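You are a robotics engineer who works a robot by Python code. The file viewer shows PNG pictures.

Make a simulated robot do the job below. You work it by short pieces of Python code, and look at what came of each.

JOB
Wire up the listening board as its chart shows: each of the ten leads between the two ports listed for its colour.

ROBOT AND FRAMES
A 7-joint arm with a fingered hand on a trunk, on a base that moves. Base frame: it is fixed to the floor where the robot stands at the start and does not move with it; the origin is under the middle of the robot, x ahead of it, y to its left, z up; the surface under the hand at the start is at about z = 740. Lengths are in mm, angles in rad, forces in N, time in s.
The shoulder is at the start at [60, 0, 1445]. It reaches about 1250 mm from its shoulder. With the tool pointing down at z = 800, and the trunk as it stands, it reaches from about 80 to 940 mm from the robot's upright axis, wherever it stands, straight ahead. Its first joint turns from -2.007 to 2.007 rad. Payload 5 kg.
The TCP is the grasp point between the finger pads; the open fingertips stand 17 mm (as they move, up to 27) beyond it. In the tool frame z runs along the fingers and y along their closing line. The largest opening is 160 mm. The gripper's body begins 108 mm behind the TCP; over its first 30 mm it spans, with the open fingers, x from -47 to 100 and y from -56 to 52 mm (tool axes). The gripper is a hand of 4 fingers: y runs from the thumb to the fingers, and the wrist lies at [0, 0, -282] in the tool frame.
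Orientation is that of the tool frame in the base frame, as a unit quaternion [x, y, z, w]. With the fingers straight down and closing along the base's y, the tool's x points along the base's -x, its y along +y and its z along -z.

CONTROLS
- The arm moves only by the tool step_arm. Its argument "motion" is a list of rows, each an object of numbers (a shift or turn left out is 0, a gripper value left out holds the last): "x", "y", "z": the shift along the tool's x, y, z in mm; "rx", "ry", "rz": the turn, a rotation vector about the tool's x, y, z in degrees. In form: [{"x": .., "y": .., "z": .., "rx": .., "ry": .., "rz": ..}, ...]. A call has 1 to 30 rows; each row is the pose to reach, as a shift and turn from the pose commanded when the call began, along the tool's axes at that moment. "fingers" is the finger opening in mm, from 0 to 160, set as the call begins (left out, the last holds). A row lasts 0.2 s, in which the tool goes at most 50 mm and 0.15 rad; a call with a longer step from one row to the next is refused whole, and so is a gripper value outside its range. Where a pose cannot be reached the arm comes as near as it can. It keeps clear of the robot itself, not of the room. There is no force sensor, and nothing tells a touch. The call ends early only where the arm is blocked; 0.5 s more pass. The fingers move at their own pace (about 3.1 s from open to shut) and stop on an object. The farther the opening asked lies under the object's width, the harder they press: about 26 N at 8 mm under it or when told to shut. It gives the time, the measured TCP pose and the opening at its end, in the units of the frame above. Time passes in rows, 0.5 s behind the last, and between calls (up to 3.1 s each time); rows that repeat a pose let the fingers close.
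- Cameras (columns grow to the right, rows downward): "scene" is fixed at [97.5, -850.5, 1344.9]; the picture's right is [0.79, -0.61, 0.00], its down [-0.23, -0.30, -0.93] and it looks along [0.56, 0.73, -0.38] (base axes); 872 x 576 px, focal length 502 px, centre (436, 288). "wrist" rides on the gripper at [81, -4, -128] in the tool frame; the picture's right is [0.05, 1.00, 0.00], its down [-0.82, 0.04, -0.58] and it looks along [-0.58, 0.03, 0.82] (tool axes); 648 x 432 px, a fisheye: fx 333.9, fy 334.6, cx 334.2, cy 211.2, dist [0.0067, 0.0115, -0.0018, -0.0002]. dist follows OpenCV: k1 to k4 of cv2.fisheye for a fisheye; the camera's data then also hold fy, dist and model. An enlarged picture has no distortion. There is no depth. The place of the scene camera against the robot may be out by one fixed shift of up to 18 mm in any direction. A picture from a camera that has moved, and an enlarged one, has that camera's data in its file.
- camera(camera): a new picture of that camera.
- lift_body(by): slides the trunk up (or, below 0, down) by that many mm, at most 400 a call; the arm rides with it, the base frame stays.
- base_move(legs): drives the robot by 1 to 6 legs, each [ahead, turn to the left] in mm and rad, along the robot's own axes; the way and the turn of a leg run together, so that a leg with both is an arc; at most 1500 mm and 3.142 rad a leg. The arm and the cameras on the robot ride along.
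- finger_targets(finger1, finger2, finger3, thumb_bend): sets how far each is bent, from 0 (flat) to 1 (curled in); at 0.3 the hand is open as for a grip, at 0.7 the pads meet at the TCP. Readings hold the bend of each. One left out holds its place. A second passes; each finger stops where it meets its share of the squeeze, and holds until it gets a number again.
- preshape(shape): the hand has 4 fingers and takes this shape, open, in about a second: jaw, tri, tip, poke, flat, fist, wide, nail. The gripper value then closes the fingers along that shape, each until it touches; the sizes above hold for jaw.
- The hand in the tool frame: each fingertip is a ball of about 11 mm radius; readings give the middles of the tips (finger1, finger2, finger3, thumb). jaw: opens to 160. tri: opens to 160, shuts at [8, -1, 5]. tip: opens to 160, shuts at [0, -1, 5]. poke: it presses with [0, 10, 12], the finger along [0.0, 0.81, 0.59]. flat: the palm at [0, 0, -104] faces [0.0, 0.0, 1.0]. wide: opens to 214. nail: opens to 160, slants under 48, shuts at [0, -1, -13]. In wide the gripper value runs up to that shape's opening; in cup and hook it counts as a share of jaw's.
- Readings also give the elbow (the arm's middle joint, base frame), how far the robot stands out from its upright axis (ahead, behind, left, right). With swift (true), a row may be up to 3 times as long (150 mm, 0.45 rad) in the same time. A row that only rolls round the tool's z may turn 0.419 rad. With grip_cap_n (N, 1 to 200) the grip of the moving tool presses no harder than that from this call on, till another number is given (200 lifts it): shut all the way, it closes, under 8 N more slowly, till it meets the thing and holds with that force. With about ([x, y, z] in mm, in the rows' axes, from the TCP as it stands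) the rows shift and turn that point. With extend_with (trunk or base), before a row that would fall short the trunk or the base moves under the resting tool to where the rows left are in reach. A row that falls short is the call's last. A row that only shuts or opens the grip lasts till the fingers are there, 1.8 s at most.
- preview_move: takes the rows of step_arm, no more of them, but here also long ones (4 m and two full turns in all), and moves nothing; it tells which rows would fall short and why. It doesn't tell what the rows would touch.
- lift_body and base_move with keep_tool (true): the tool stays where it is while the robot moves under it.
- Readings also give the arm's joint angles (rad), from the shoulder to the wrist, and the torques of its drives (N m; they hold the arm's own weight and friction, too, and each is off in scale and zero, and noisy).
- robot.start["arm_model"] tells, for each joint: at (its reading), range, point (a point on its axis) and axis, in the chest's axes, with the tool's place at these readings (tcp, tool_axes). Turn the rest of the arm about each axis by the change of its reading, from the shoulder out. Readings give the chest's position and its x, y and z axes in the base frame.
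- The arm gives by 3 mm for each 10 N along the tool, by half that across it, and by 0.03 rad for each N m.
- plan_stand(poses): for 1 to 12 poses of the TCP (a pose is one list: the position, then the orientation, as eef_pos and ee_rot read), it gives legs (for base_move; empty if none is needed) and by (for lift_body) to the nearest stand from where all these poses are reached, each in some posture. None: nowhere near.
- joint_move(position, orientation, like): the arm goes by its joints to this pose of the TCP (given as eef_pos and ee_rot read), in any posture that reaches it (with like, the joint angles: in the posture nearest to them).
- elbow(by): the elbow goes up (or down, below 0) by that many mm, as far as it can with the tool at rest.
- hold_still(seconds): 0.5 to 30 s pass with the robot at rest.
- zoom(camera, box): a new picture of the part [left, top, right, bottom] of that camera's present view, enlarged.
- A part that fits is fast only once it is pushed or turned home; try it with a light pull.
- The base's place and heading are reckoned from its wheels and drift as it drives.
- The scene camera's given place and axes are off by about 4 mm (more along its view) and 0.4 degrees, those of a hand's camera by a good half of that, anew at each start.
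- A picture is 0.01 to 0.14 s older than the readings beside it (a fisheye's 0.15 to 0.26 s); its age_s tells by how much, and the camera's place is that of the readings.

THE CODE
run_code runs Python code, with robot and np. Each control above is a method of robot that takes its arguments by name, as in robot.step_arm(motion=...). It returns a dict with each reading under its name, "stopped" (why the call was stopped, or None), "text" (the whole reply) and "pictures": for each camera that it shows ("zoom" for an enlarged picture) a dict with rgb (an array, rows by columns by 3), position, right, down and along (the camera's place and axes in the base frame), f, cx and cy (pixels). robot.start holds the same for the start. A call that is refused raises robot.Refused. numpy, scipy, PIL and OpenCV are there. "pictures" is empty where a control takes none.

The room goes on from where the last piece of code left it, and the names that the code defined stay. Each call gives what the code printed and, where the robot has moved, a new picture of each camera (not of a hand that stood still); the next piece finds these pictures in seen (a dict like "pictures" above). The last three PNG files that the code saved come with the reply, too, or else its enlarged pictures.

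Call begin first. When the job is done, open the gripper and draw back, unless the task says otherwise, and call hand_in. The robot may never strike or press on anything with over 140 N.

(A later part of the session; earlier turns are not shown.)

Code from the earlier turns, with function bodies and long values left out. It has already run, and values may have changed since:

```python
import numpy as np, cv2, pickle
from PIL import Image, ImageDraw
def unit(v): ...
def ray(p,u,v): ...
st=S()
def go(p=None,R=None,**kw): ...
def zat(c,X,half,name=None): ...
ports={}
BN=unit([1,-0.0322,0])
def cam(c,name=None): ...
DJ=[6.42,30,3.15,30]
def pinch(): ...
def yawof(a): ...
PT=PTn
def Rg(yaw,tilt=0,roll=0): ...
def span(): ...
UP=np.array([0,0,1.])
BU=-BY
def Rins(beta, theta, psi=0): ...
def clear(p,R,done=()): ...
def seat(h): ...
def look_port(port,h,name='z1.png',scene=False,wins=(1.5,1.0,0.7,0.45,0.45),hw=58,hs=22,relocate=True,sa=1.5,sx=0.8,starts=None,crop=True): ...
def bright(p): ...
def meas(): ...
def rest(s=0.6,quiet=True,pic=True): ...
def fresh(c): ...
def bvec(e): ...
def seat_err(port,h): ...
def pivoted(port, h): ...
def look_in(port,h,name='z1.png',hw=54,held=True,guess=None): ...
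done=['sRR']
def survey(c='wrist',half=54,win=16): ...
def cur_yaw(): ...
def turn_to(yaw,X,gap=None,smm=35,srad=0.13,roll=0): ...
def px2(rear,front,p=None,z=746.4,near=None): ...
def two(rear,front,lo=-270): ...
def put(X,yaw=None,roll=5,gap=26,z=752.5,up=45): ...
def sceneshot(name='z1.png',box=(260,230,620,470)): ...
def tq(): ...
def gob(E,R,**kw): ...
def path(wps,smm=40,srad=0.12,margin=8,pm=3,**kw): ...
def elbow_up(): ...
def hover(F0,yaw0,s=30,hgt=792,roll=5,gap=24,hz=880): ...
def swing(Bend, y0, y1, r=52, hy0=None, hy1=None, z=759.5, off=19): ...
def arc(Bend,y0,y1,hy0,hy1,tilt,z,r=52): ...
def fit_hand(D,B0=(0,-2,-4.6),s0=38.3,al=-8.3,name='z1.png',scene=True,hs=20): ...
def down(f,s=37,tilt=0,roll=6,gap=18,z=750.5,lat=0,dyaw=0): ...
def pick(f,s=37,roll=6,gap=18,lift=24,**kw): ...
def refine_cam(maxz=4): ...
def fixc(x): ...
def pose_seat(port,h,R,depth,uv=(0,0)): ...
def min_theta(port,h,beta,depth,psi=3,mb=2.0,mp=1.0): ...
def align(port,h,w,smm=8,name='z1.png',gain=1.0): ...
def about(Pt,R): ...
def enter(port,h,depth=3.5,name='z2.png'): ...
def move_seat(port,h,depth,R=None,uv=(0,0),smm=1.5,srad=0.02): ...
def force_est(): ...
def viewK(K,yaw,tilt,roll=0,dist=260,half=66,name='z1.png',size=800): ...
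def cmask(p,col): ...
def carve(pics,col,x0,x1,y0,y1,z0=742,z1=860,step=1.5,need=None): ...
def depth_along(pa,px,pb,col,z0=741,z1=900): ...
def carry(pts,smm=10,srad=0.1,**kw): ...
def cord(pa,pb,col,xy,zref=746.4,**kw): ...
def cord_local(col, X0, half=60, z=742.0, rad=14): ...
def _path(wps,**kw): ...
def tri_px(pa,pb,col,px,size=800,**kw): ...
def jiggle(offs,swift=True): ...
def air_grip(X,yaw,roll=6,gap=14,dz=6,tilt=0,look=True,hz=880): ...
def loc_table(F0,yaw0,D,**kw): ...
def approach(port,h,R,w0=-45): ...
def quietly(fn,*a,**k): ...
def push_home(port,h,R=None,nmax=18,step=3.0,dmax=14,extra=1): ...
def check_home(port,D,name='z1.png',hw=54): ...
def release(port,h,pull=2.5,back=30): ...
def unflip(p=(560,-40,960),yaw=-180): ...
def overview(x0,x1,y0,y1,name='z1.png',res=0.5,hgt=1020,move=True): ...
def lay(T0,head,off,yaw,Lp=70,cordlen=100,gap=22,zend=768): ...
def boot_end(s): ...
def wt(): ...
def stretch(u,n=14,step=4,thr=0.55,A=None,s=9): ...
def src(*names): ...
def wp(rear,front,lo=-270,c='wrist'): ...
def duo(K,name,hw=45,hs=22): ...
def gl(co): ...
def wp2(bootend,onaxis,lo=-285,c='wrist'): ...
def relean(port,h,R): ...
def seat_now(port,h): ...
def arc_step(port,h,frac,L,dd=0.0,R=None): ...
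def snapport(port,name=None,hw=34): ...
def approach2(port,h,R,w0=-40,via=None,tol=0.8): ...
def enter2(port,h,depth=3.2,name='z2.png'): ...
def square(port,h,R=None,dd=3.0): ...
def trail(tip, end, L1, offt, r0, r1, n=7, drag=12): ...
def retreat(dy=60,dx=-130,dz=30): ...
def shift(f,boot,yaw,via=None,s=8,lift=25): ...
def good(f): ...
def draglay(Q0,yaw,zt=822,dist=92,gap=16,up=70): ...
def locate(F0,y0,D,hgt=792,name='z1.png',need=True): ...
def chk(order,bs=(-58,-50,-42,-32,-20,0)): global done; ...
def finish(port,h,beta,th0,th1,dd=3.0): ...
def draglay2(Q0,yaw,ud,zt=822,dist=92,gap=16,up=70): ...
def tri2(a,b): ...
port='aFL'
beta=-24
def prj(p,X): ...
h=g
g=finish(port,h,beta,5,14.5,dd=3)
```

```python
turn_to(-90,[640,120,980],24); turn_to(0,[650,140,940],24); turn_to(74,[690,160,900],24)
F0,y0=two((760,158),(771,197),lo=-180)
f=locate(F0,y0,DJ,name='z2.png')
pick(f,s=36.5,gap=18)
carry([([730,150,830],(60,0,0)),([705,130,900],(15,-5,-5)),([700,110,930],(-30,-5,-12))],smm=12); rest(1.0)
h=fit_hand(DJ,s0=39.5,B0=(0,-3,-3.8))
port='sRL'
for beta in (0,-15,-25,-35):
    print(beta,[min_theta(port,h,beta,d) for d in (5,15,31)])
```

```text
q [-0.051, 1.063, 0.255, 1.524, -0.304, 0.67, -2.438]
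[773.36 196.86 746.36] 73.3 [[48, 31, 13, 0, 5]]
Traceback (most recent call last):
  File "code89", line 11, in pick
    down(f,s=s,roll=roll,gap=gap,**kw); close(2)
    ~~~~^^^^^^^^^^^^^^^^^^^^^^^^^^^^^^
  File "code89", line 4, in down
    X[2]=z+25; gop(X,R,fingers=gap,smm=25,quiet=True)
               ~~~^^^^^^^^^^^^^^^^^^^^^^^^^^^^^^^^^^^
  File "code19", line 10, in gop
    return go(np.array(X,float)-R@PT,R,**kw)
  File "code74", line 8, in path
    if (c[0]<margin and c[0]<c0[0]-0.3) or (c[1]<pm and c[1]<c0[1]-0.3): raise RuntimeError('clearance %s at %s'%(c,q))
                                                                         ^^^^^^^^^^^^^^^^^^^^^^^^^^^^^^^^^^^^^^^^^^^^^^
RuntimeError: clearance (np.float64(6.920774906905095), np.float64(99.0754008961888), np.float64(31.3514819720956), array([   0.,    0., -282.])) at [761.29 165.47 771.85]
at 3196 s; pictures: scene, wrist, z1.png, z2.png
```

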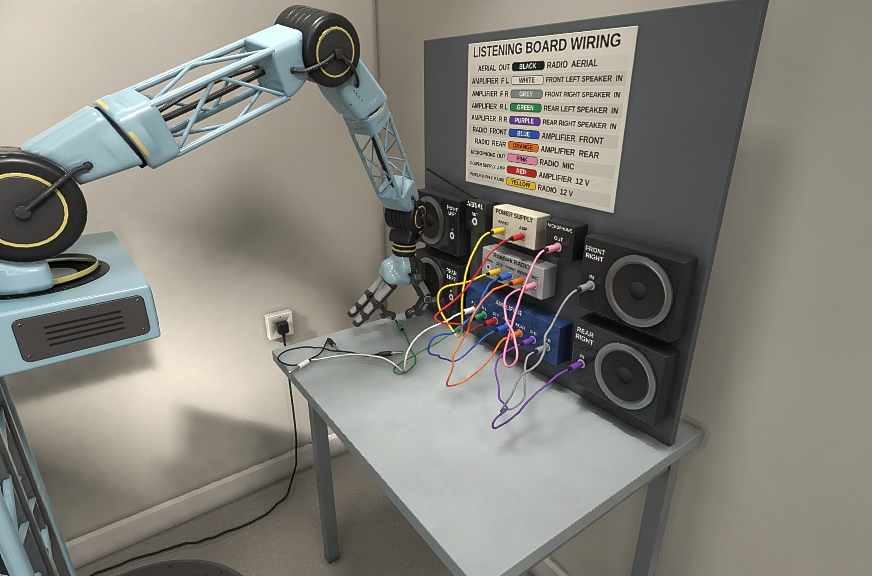

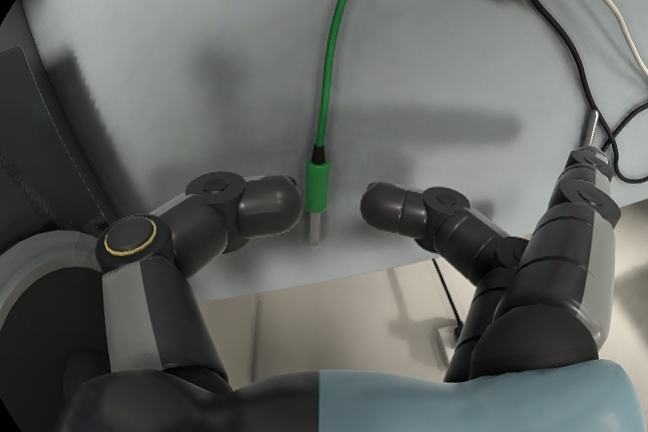

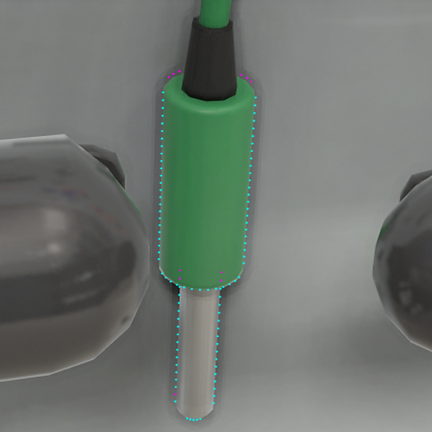

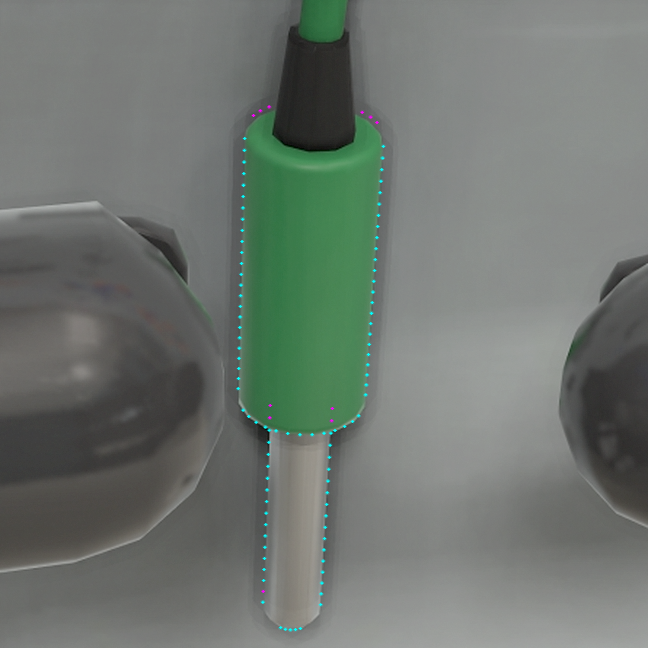

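```python
a=unit(f['a']*[1,1,0]); X=f['F']-36.5*a; X[2]=750.5
for r_ in (6,4,3): R=Rg(yawof(a),0,r_); print(r_,clear(X-R@PT,R,done))
pick(f,s=36.5,gap=18,roll=4)
carry([([730,150,830],(60,0,0)),([705,130,900],(15,-5,-5)),([700,110,930],(-30,-5,-12))],smm=12); rest(1.0)
h=fit_hand(DJ,s0=39.5,B0=(0,-3,-3.8))
port='sRL'
for beta in (0,-15,-25,-35):
    print(beta,[min_theta(port,h,beta,d) for d in (5,15,31)])
```

```text
6 (np.float64(4.592273583581061), np.float64(83.28938383371984), np.float64(-2.02661892664446), array([   0.,    0., -282.]))
4 (np.float64(13.668789250348453), np.float64(86.69252123914194), np.float64(-1.516340768770192), array([   0.,    0., -282.]))
3 (np.float64(18.215836885511166), np.float64(88.405570549814), np.float64(-1.2616122960135954), array([   0.,    0., -282.]))
down err along -0.6 left 0.9 z -0.9 tips z [761.58 750.97 761.45 751.98] gap 18.0
closed gap 0.6 span 23.2 [  0.6   8.1 -13.2] [  0.7 -15.1 -14.6]
span 22.2
seat [-2.72 -5.14] s 38.7 alpha -9.7 side 2.1 [[32, 29, 0, 0, 4], [41, 36, 13, 0, 2]] span 22.2
0 [(np.float64(2.0), array([ 2.8, 37.9, 99.6])), (np.float64(7.0), array([ 3.9, 35.7, 97.6])), (np.float64(19.0), array([ 2.3, 33.7, 89.7]))]
-15 [(np.float64(4.0), array([ 4.5, 47.9, 66.7])), (np.float64(7.0), array([ 2.4, 45.6, 64.8])), (np.float64(19.0), array([ 2.3, 44.4, 57.1]))]
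-25 [(np.float64(4.0), array([ 3.9, 54. , 45.6])), (np.float64(8.0), array([ 3.5, 52. , 43.3])), (np.float64(14.0), array([ 2.1, 51. , 39.7]))]
-35 [(np.float64(4.0), array([ 3.9, 60.6, 26. ])), (np.float64(8.0), array([ 4.5, 58.8, 23.8])), (np.float64(14.0), array([ 3.2, 57.8, 20.6]))]
at 3210 s; pictures: scene, wrist, z1.png
```

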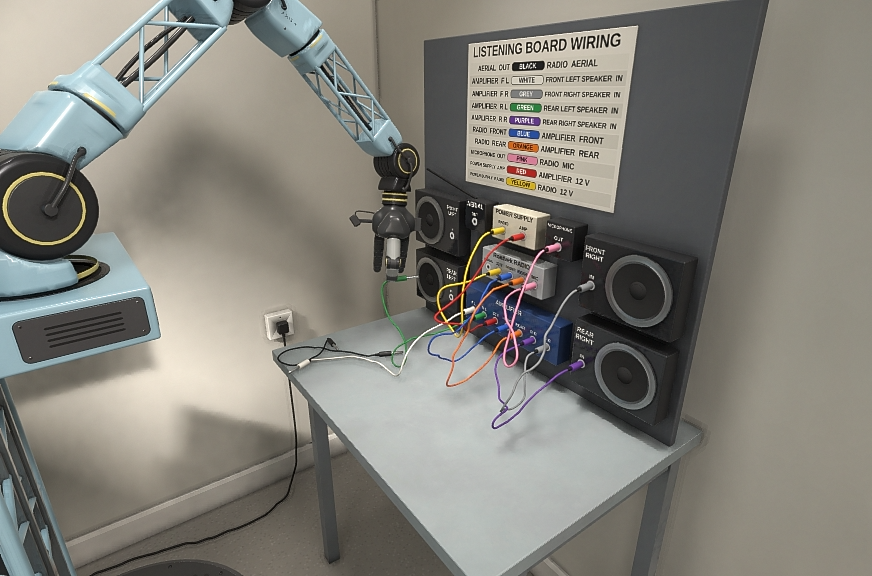

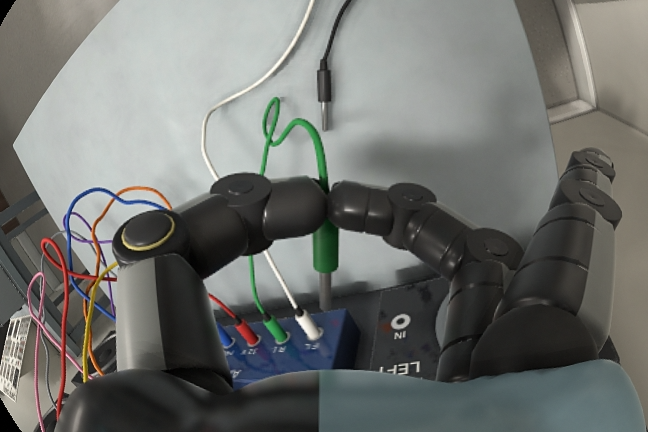

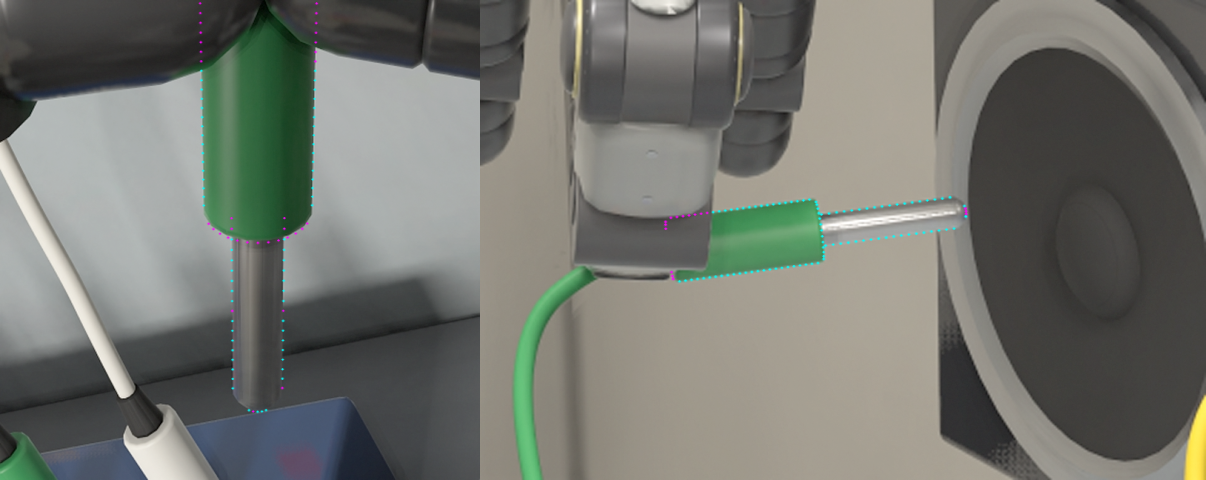

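```python
def sidecheck(port,g,name='z3.png',hs=8):
    cam('scene'); z=zat('scene',ports[port]-BN*12,hs); im=np.clip((bright(z)['rgb'].astype(float)-15)*1.35,0,255).astype(np.uint8).copy()
    Pp=prj(z,ports[port]); Tt=ports[port]+bvec(g['e']); a_=g['a']; r=g['D'][2]
    n=unit(np.cross(a_,Tt-z['position'])); m=unit(np.cross(n,Tt-z['position'])); m=m*np.sign(m@a_)
    pts=[Tt-a_*(r+t)+sg*n*r for t in np.arange(0,27,2.) for sg in (1,-1)]+[Tt-a_*r+r*(np.cos(t)*m+np.sin(t)*n) for t in np.linspace(-1.3,1.3,7)]
    for X in pts: cv2.circle(im,tuple(np.round(prj(z,X)).astype(int).tolist()),1,(0,255,255),-1)
    for t in np.linspace(0,2*np.pi,24,endpoint=False): cv2.circle(im,tuple(np.round(prj(z,ports[port]+8.9*(np.cos(t)*BU+np.sin(t)*UP))).astype(int).tolist()),1,(255,0,255),-1)
    Image.fromarray(im).save(name); return z
beta=-28
elbow_up()
h=approach2(port,h,Rins(beta,4.5,3),w0=-25,via=(-20,20,-45))
z=sidecheck(port,h)
```

```text
ring 17.79/120 tip-port u,v,w [  0.67  -3.35 -26.76] axis u,v deg [-10.91  10.06] | seat [-2.73 -5.13] s 38.3 alpha -9.6 side 1.9 shift [-1.07 -0.04  0.09] [[28, 30, 13, 0, 4]] span 22.2
ring 17.65/113 tip-port u,v,w [  0.85  -0.59 -12.38] axis u,v deg [-10.76   9.99] | seat [-2.72 -5.11] s 38.4 alpha -9.5 side 1.8 shift [ 0.26 -0.81 -0.75] [[30, 32, 12, 0, 5]] span 22.2
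ring 17.71/105 tip-port u,v,w [-1.01  0.16 -2.95] axis u,v deg [-10.66  10.1 ] | seat [-2.69 -5.11] s 38.4 alpha -9.5 side 1.8 shift [-0.7  -1.71 -0.39] [[28, 31, 13, 0, 5]] span 22.2
ring 17.82/105 tip-port u,v,w [-0.46  0.27 -3.96] axis u,v deg [-10.7   10.07] | seat [-2.71 -5.11] s 38.4 alpha -9.5 side 1.7 shift [-0.11 -1.8   0.19] [[31, 31, 13, 0, 5]] span 22.2
at 3219 s; pictures: scene, wrist, z1.png, z3.png
```

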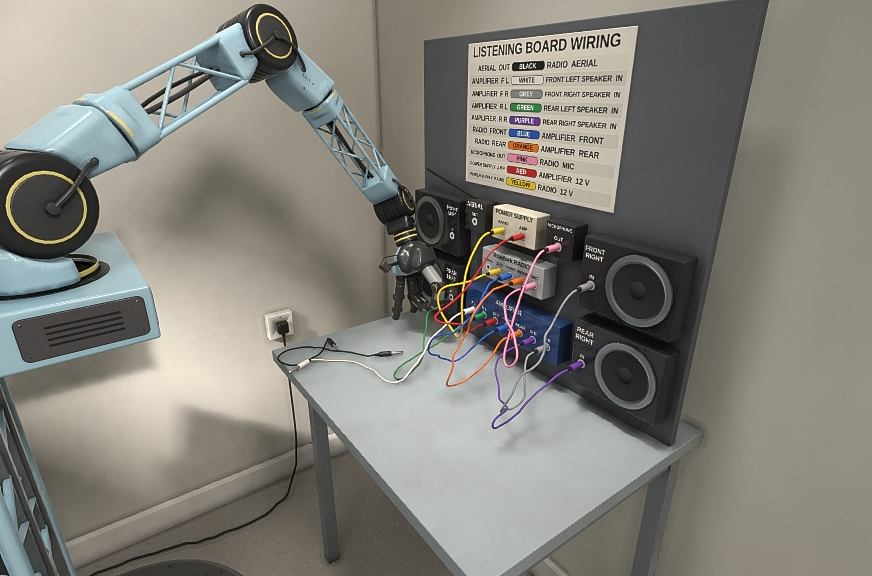

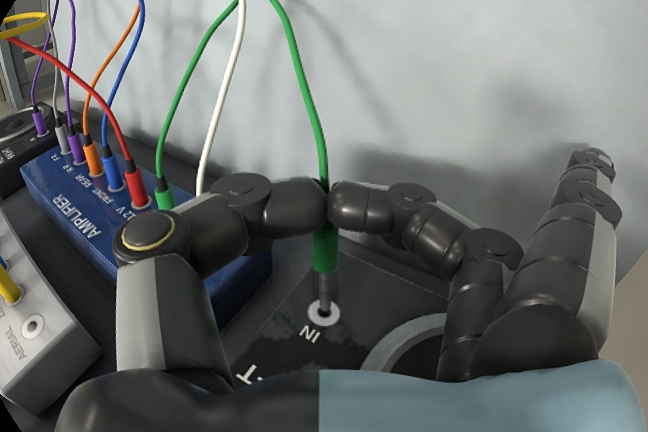

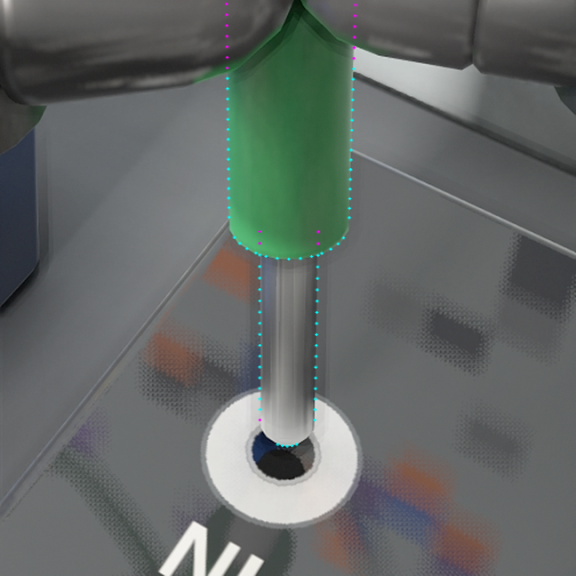

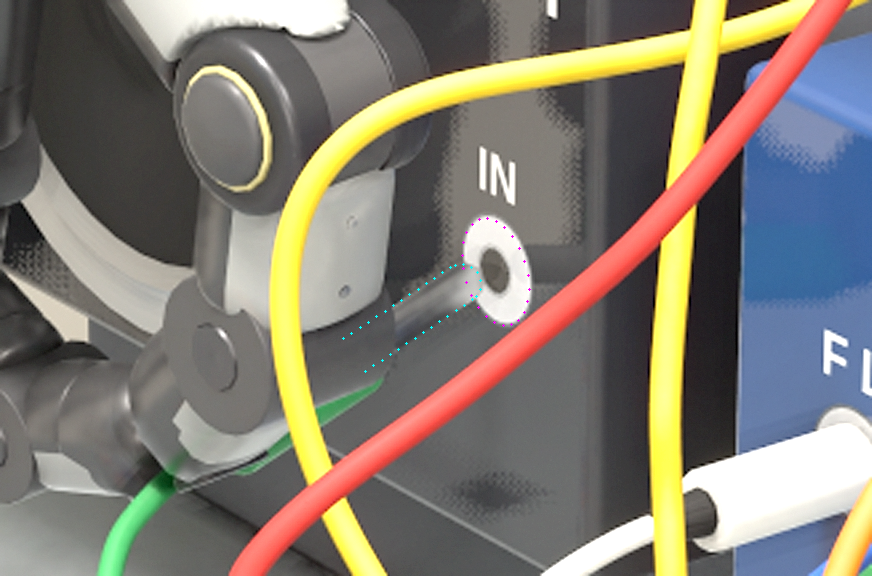

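```python
def fixk(port,g,k):
    p,R=meas(); B,s=seat(g); Lp=g['D'][3]; Tt=g['Ft']+Lp*g['at']; camt=R.T@(seen['wrist']['position']-p)
    Tn=Tt+k*unit(Tt-camt); at=unit(Tn-B); hh=dict(g); hh['at']=at; hh['Ft']=Tn-Lp*at
    g2=look_port(port,hh,name='z1.png',sa=0.15,sx=0.4); g2['h0']=dict(g2); return g2
h=fixk(port,h,1.2)
g=enter2(port,h,depth=4.2)
```

```text
ring 17.82/105 tip-port u,v,w [-0.13 -0.43 -3.38] axis u,v deg [-10.38   9.45] | seat [-2.71 -5.08] s 38.7 alpha -8.8 side 1.7 shift [-0.11 -1.8   0.2 ] [[31, 31, 13, 0, 0]] span 22.2
ring 17.91/105 tip-port u,v,w [-0.42  0.52  3.37] axis u,v deg [-10.43   9.24] | seat [-2.71 -5.06] s 38.6 alpha -8.7 side 1.9 shift [0.08 0.66 0.69] [[27, 30, 13, 0, 0]] span 22.2
wrist torque change 0.1 clear 6.5
at 3221 s; pictures: scene, wrist, z1.png, z2.png
```

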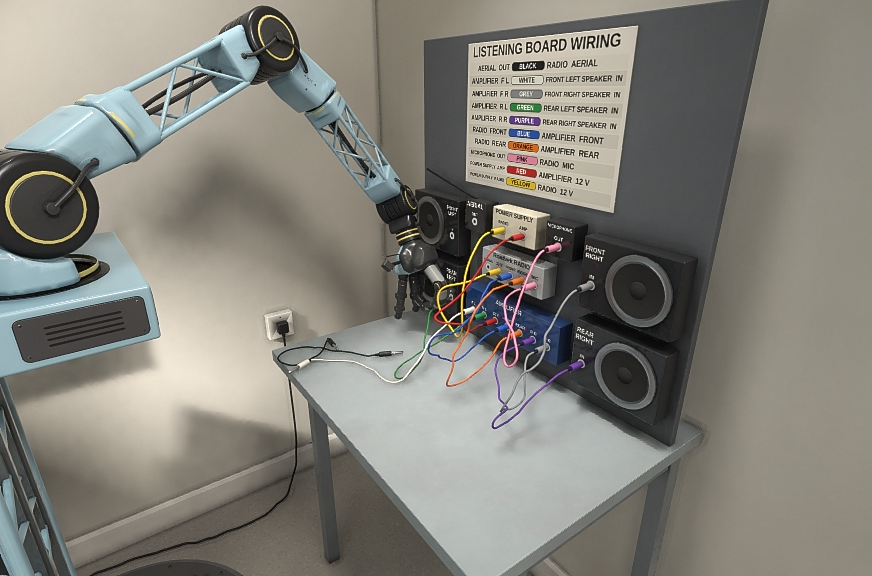

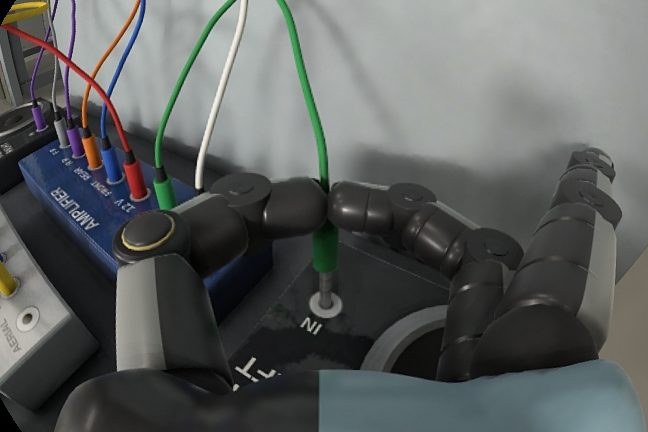

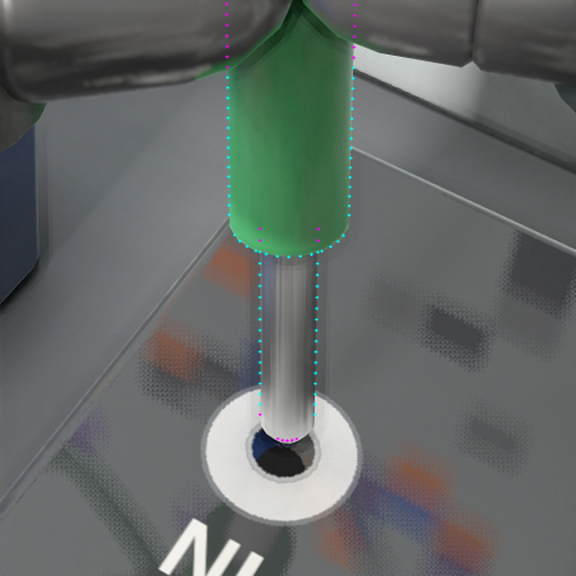

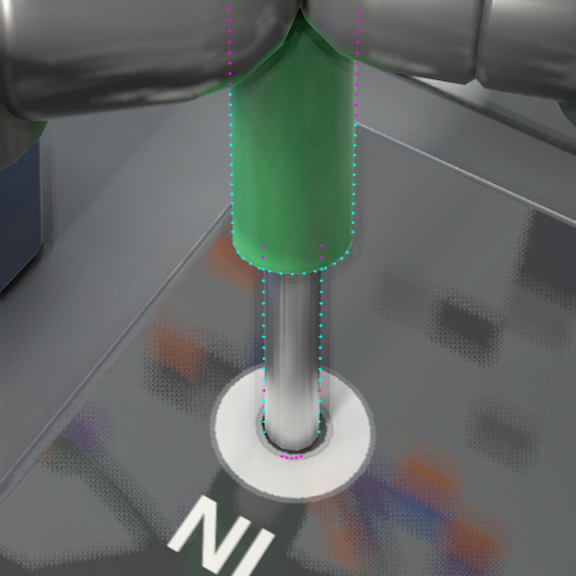

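```python
h=g; g=finish(port,h,beta,7,16,dd=3)
```

```text
seat [  8.24  -5.3  -62.4 ] clear 11.4 [-0.9, -45.29, -3.93, -9.08, -0.9, 0.36, -0.25] defl [-2.39 -0.06 -2.17] span 22.2
seat [  4.5   -3.07 -61.53] clear 10.4 [-0.78, -45.46, -3.92, -9.69, -0.77, 0.31, -0.27] defl [-1.99 -0.46 -2.59] span 20.6
seat [ -0.18  -0.49 -60.25] clear 8.2 [-0.9, -45.72, -3.62, -10.14, -0.86, 0.17, -0.23] defl [-1.49 -0.29 -3.09] span 22.0
ring 105 body gap 21.5 axis u,v deg [-0.12  0.64] seat u,v,w [  0.12  -0.92 -60.94] s 39.5 [[28, 0, 13, 0, 0]] span 22.0
start gap 20.1 axis [0.54 0.49] [[22, 0, 12, 0, 0]]
gap 18.4 give 0.9 seat [  0.43   0.38 -57.8 ] tq 0.7 clear [22.9 54.9] inl [21, 12] span 22.9
gap 16.1 give 1.6 seat [ -1.     1.05 -55.54] tq 0.6 clear [20.7 55.6] inl [19, 13] span 22.9
gap 12.5 give 0.4 seat [ -0.42  -0.19 -51.29] tq 0.6 clear [16.4 53.5] inl [19, 12] span 22.9
gap 11.8 give 2.9 seat [ -0.3    0.48 -50.87] tq 1.2 clear [16.  53.4] inl [20, 12] span 22.9
gap 10.8 give 4.7 seat [ -0.34   0.88 -49.91] tq 2.2 clear [14.8 53.7] inl [19, 12] span 22.9
gap 6.3 give 2.1 seat [  0.28  -0.05 -44.52] tq 1.7 clear [ 9.4 52.2] inl [19, 10] span 22.9
gap 4.6 give 4.3 seat [ -0.16   0.74 -43.73] tq 2.1 clear [ 8.7 53.8] inl [20, 8] span 22.9
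gap 1.2 give 2.1 seat [  0.74  -0.57 -38.82] tq 2.1 clear [ 3.9 52.9] inl [19, 13] span 22.9
gap -0.4 give 4.0 seat [  0.06  -0.2  -37.65] tq 2.8 clear [ 2.8 53.7] inl [19, 9] span 22.9
gap -0.4 give 5.6 seat [  0.27  -0.09 -37.49] tq 4.4 clear [ 2.5 53.5] inl [18, 8] span 22.9
light pull: tq 0.6 gap 0.3
sRL ring 78 gap -0.06 [[48, 0, 12, 5, 0]]
['sRR', 'aFR', 'aRR', 'sFR', 'rMIC', 'MIC', 'aREAR', 'rREAR', 'aFRONT', 'rFRONT', 'a12', 'pAMP', 'r12', 'pRADIO', 'aRL', 'aFL', 'sRL']
at 3249 s; pictures: scene, wrist, z3.png, z1.png
```

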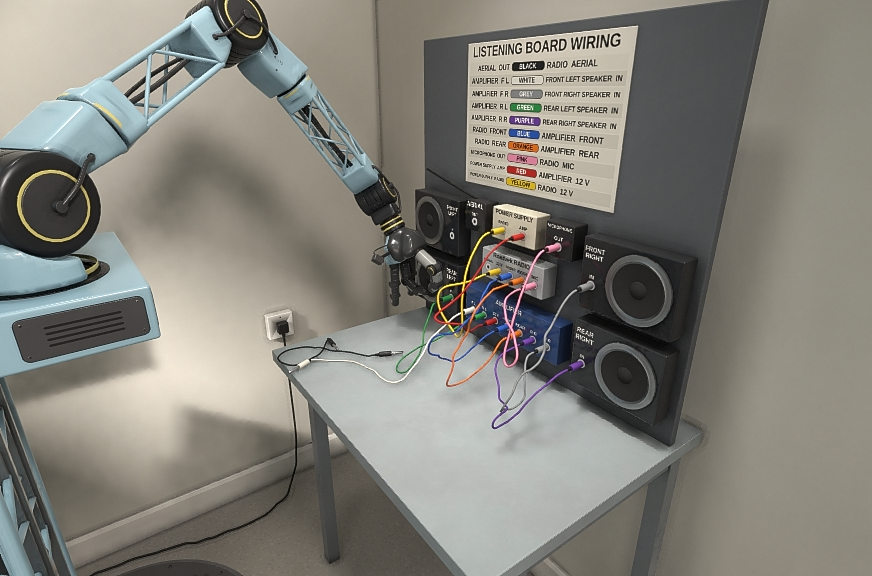

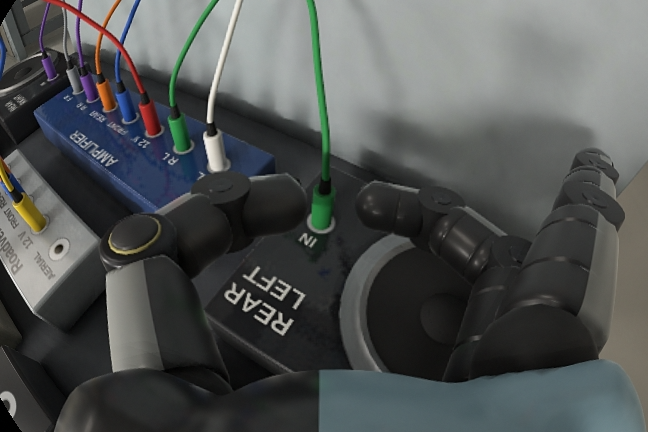

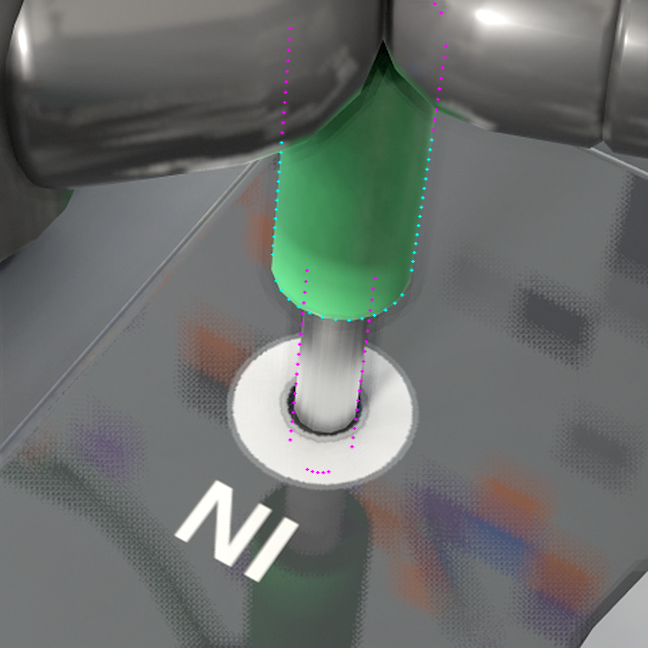

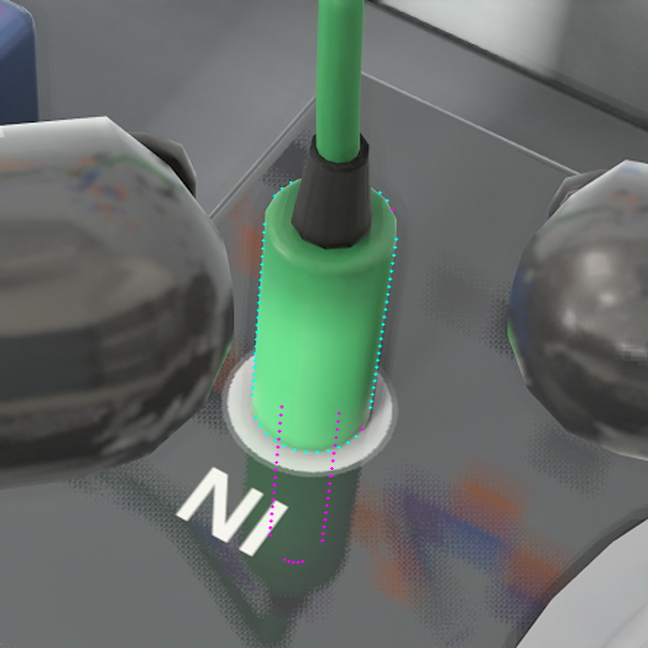

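```python
retreat(dy=30,dx=-130,dz=40)
go(st.p+[-30,0,50],quiet=True)
z=overview(430,820,-100,270,hgt=1020)
sceneshot('z2.png',[260,290,500,420])
```

```text
at 3261 s; pictures: scene, wrist, z1.png, z2.png
```

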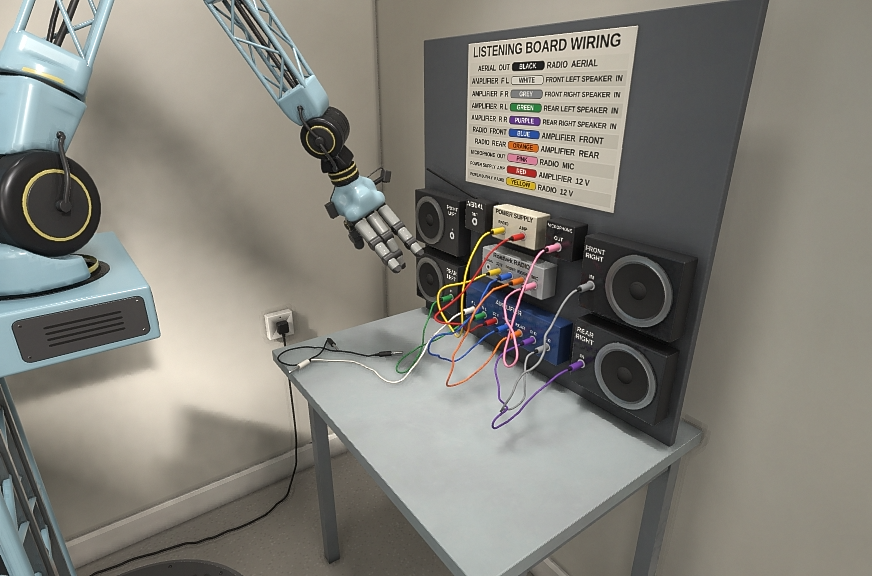

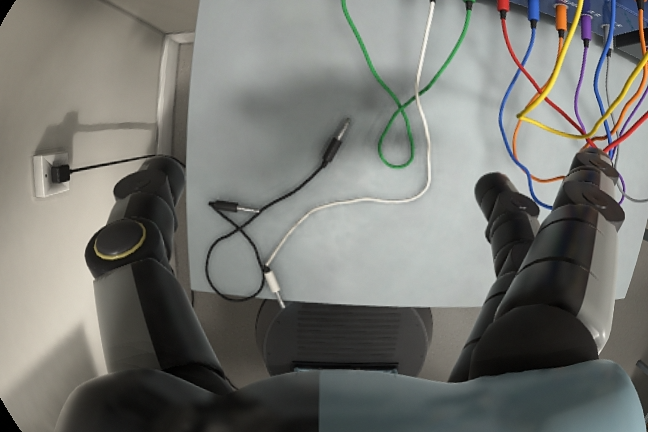

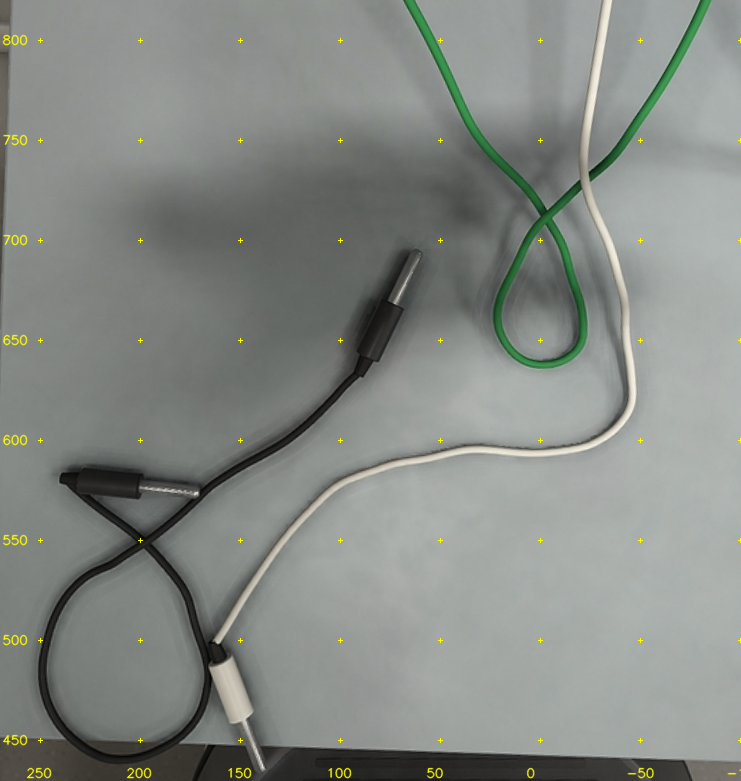

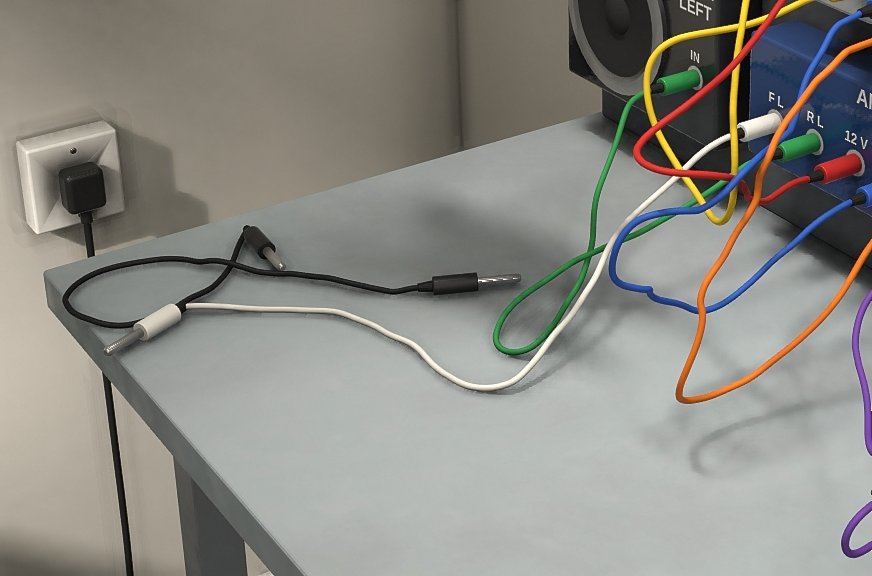

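```python
F0,y0=two((632,89),(667,73),lo=-180)
f=locate(F0,y0,DJ,name='z2.png',need=False)
```

```text
q [-0.087, 0.876, 0.033, 2.002, 0.218, 0.222, -1.246]
[667.95  75.06 746.38] -25.8 [[38, 31, 7, 2, 5]]
at 3269 s; pictures: scene, wrist, z1.png, z2.png
```

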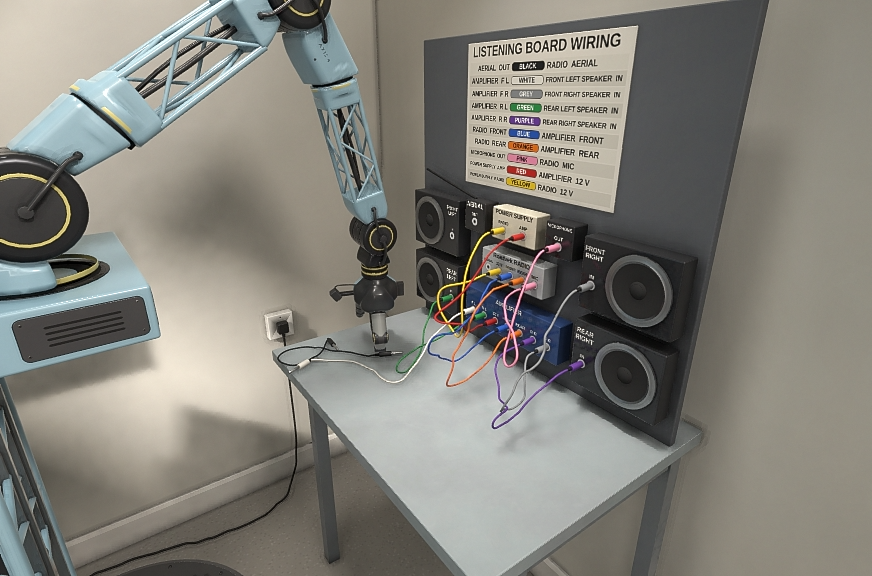

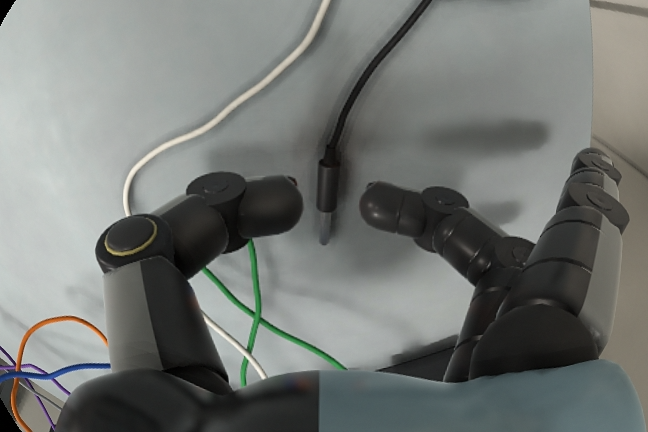

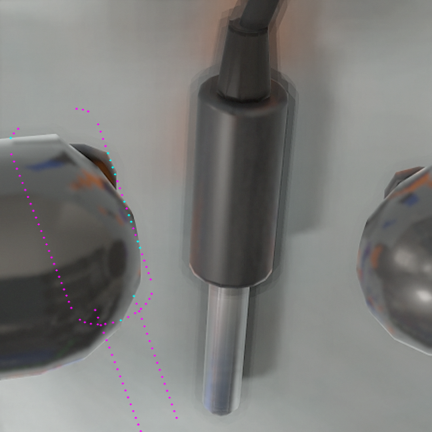

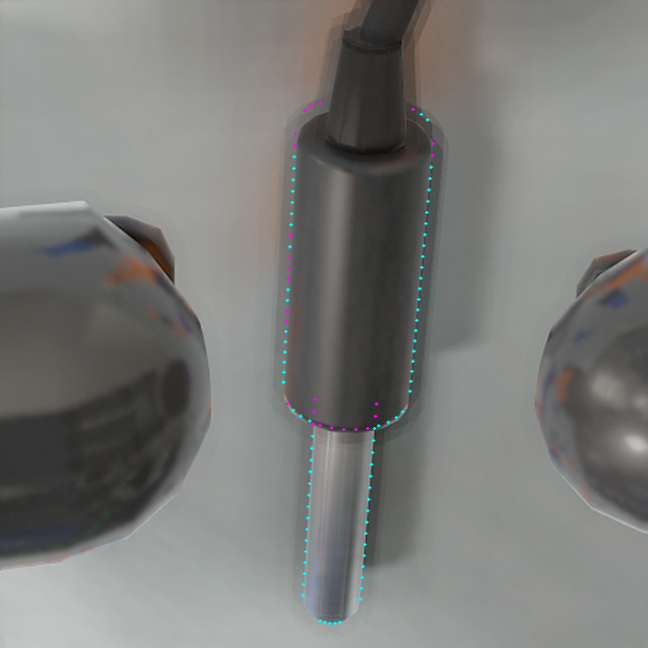

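```python
pick(f,s=36.5,gap=18)
carry([([660,100,820],(-26,0,0)),([675,130,900],(-26,0,0)),([675,150,1000],(-26,0,0))],smm=12,srad=0.1); rest(1.0)
sceneshot('z2.png',[260,230,500,420]); print(span())
```

```text
down err along 0.4 left -0.5 z 0.5 tips z [763.59 751.68 761.29 752.07] gap 18.6
closed gap 0.8 span 23.8 [  0.7   9.  -12.7] [ -0.3 -14.8 -15.1]
span 21.8
21.8
at 3283 s; pictures: scene, wrist, z2.png
```

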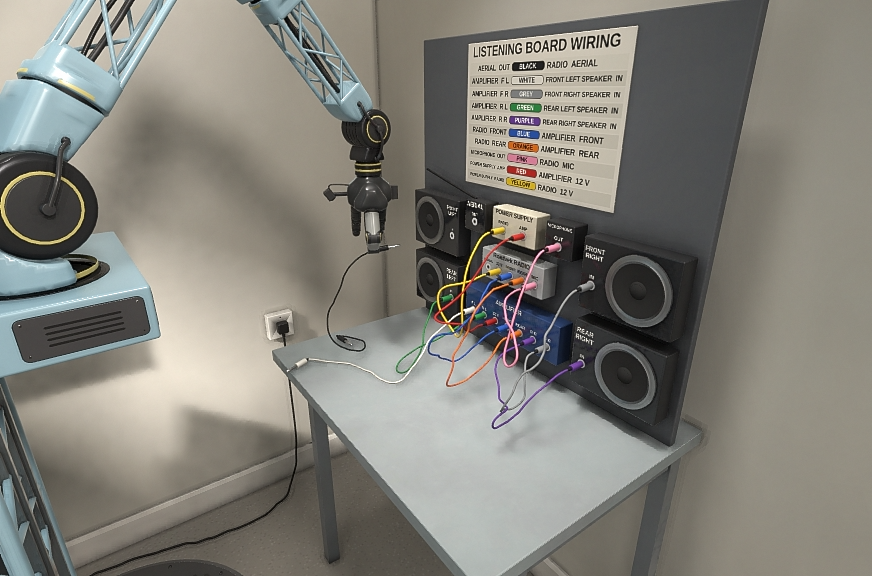

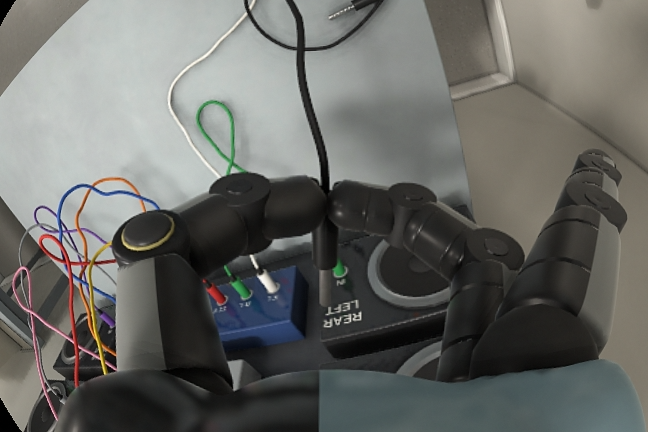

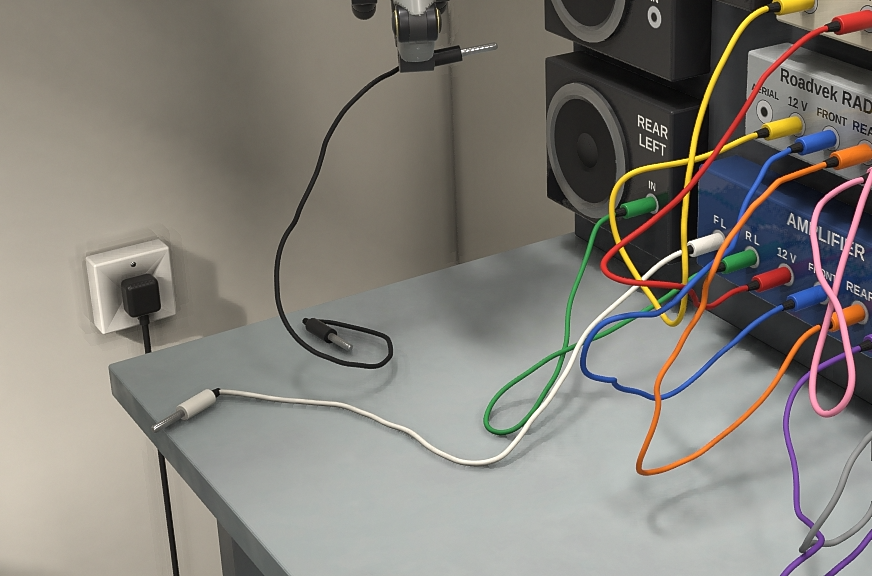

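```python
carry([([670,170,1120],(-26,0,0)),([670,170,1240],(-22,0,0)),([680,170,1345],(-15,0,0))],smm=14,srad=0.1); rest(2.5)
h=fit_hand(DJ,s0=39.5,B0=(0,-3,-3.8))
for port in ('rAER','AER'):
  for beta in (-32,-42,-50,-58):
    print(port,beta,[min_theta(port,h,beta,d) for d in (5,15,31)])
```

```text
seat [-3.13 -1.58] s 39.5 alpha -10.5 side 1.1 [[28, 32, 0, 0, 0], [33, 17, 13, 0, 5]] span 22.3
rAER -32 [(np.float64(2.0), array([  3.7,  14.9, 157.8])), (np.float64(6.0), array([  2.8,  11.5, 155.5])), (np.float64(13.0), array([  3.2,   8.6, 151.6]))]
rAER -42 [(np.float64(2.0), array([  3.7,  21.9, 138.3])), (np.float64(6.0), array([  2.8,  19.1, 136.9])), (np.float64(13.0), array([  3.8,  16.6, 133.5]))]
rAER -50 [(np.float64(2.0), array([  4.6,  30.1, 124.4])), (np.float64(6.0), array([  4.3,  26.6, 123.7])), (np.float64(12.0), array([  2.1,  24.4, 121.2]))]
rAER -58 [(np.float64(2.0), array([  4. ,  23.7, 112.1])), (np.float64(6.0), array([  3.4,  25.2, 112.3])), (np.float64(13.0), array([  3.2,  25.2, 109.8]))]
AER -32 [(np.float64(-7.0), array([  6.4,  64.2, 250.7])), (np.float64(-5.0), array([  6.1,  62.8, 251.4])), (np.float64(12.0), array([  2.2,  62.5, 248.2]))]
AER -42 [(np.float64(-6.0), array([  3.2,  71.3, 231.9])), (np.float64(-2.0), array([  2.6,  70.1, 233.2])), (np.float64(5.0), array([  2.5,  69.7, 233.4]))]
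AER -50 [(np.float64(-5.0), array([  3. ,  77. , 218.5])), (np.float64(-1.0), array([  3.8,  75.9, 219.6])), (np.float64(5.0), array([  2.2,  75.4, 220.2]))]
AER -58 [(np.float64(-6.0), array([  2.2,  82.3, 206.4])), (np.float64(-1.0), array([  4. ,  81.4, 207.5])), (np.float64(6.0), array([  3.5,  81. , 208.3]))]
at 3292 s; pictures: scene, wrist, z1.png
```

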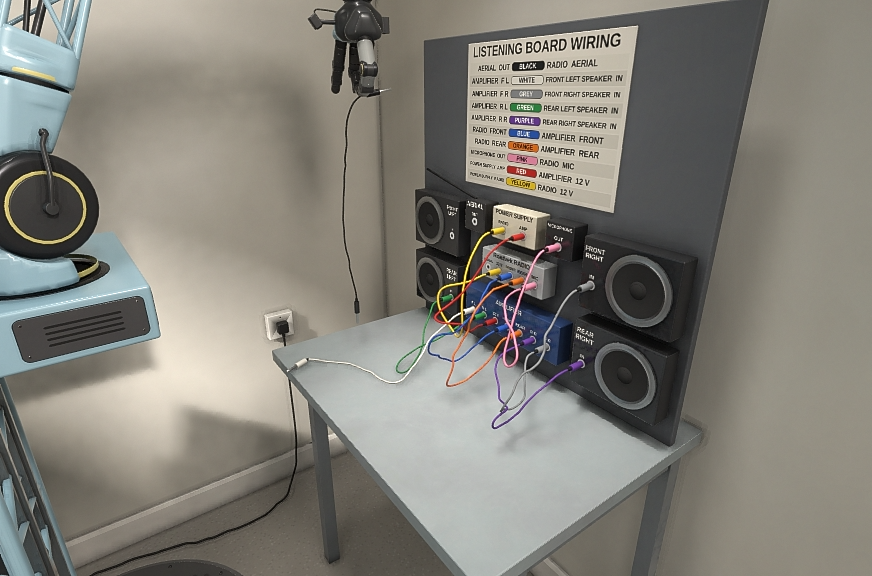

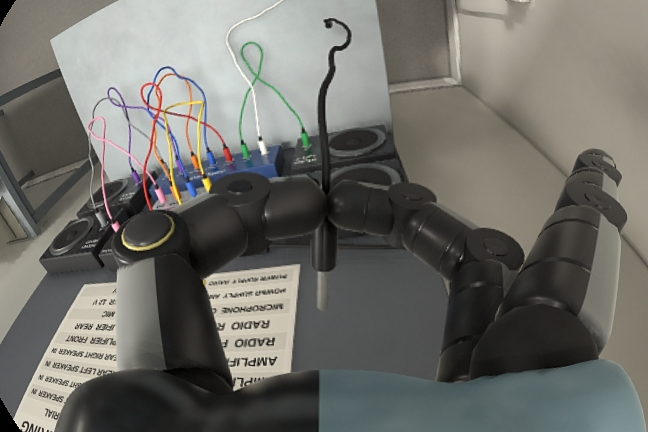

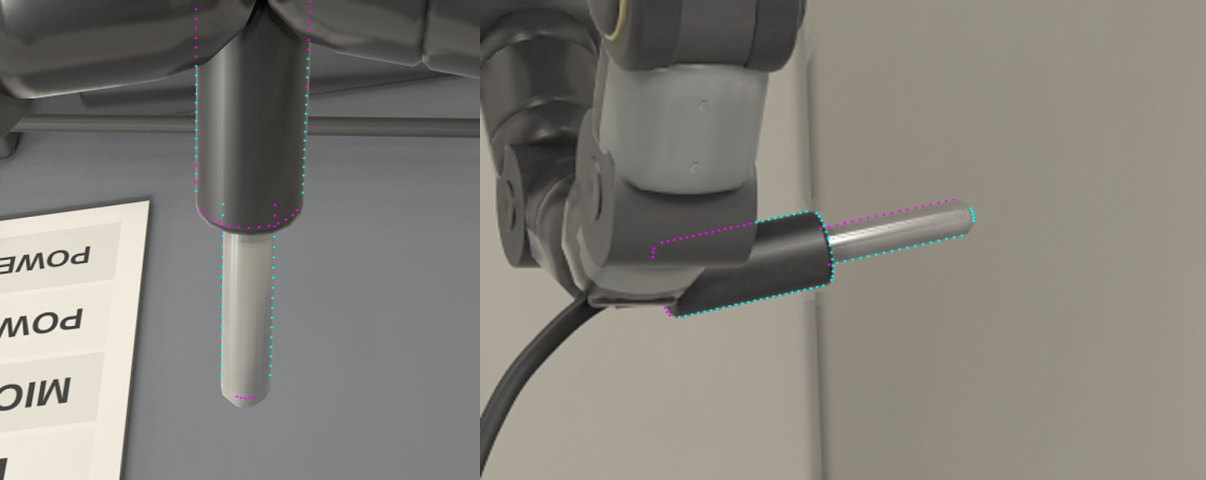

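```python
T=tri2(ray(seen['scene'],358,325),ray(seen['wrist'],329,22)); o_=st.R.T@(T-pinch()); print(T,o_)
trail((680,218),(690,0,1050),o_[2],o_*[1,1,0],(-15,0,0),(-35,-5,-15))
h=fit_hand(DJ,s0=39.5,B0=(0,-3,-3.8))
```

```text
[635.11 171.59 783.23] [ 42.4  -10.65 560.77]
seat [-2.92 -3.54] s 39.8 alpha -10.8 side 0.8 [[31, 32, 4, 0, 0], [25, 32, 13, 1, 5]] span 22.3
at 3303 s; pictures: scene, wrist, z1.png
```

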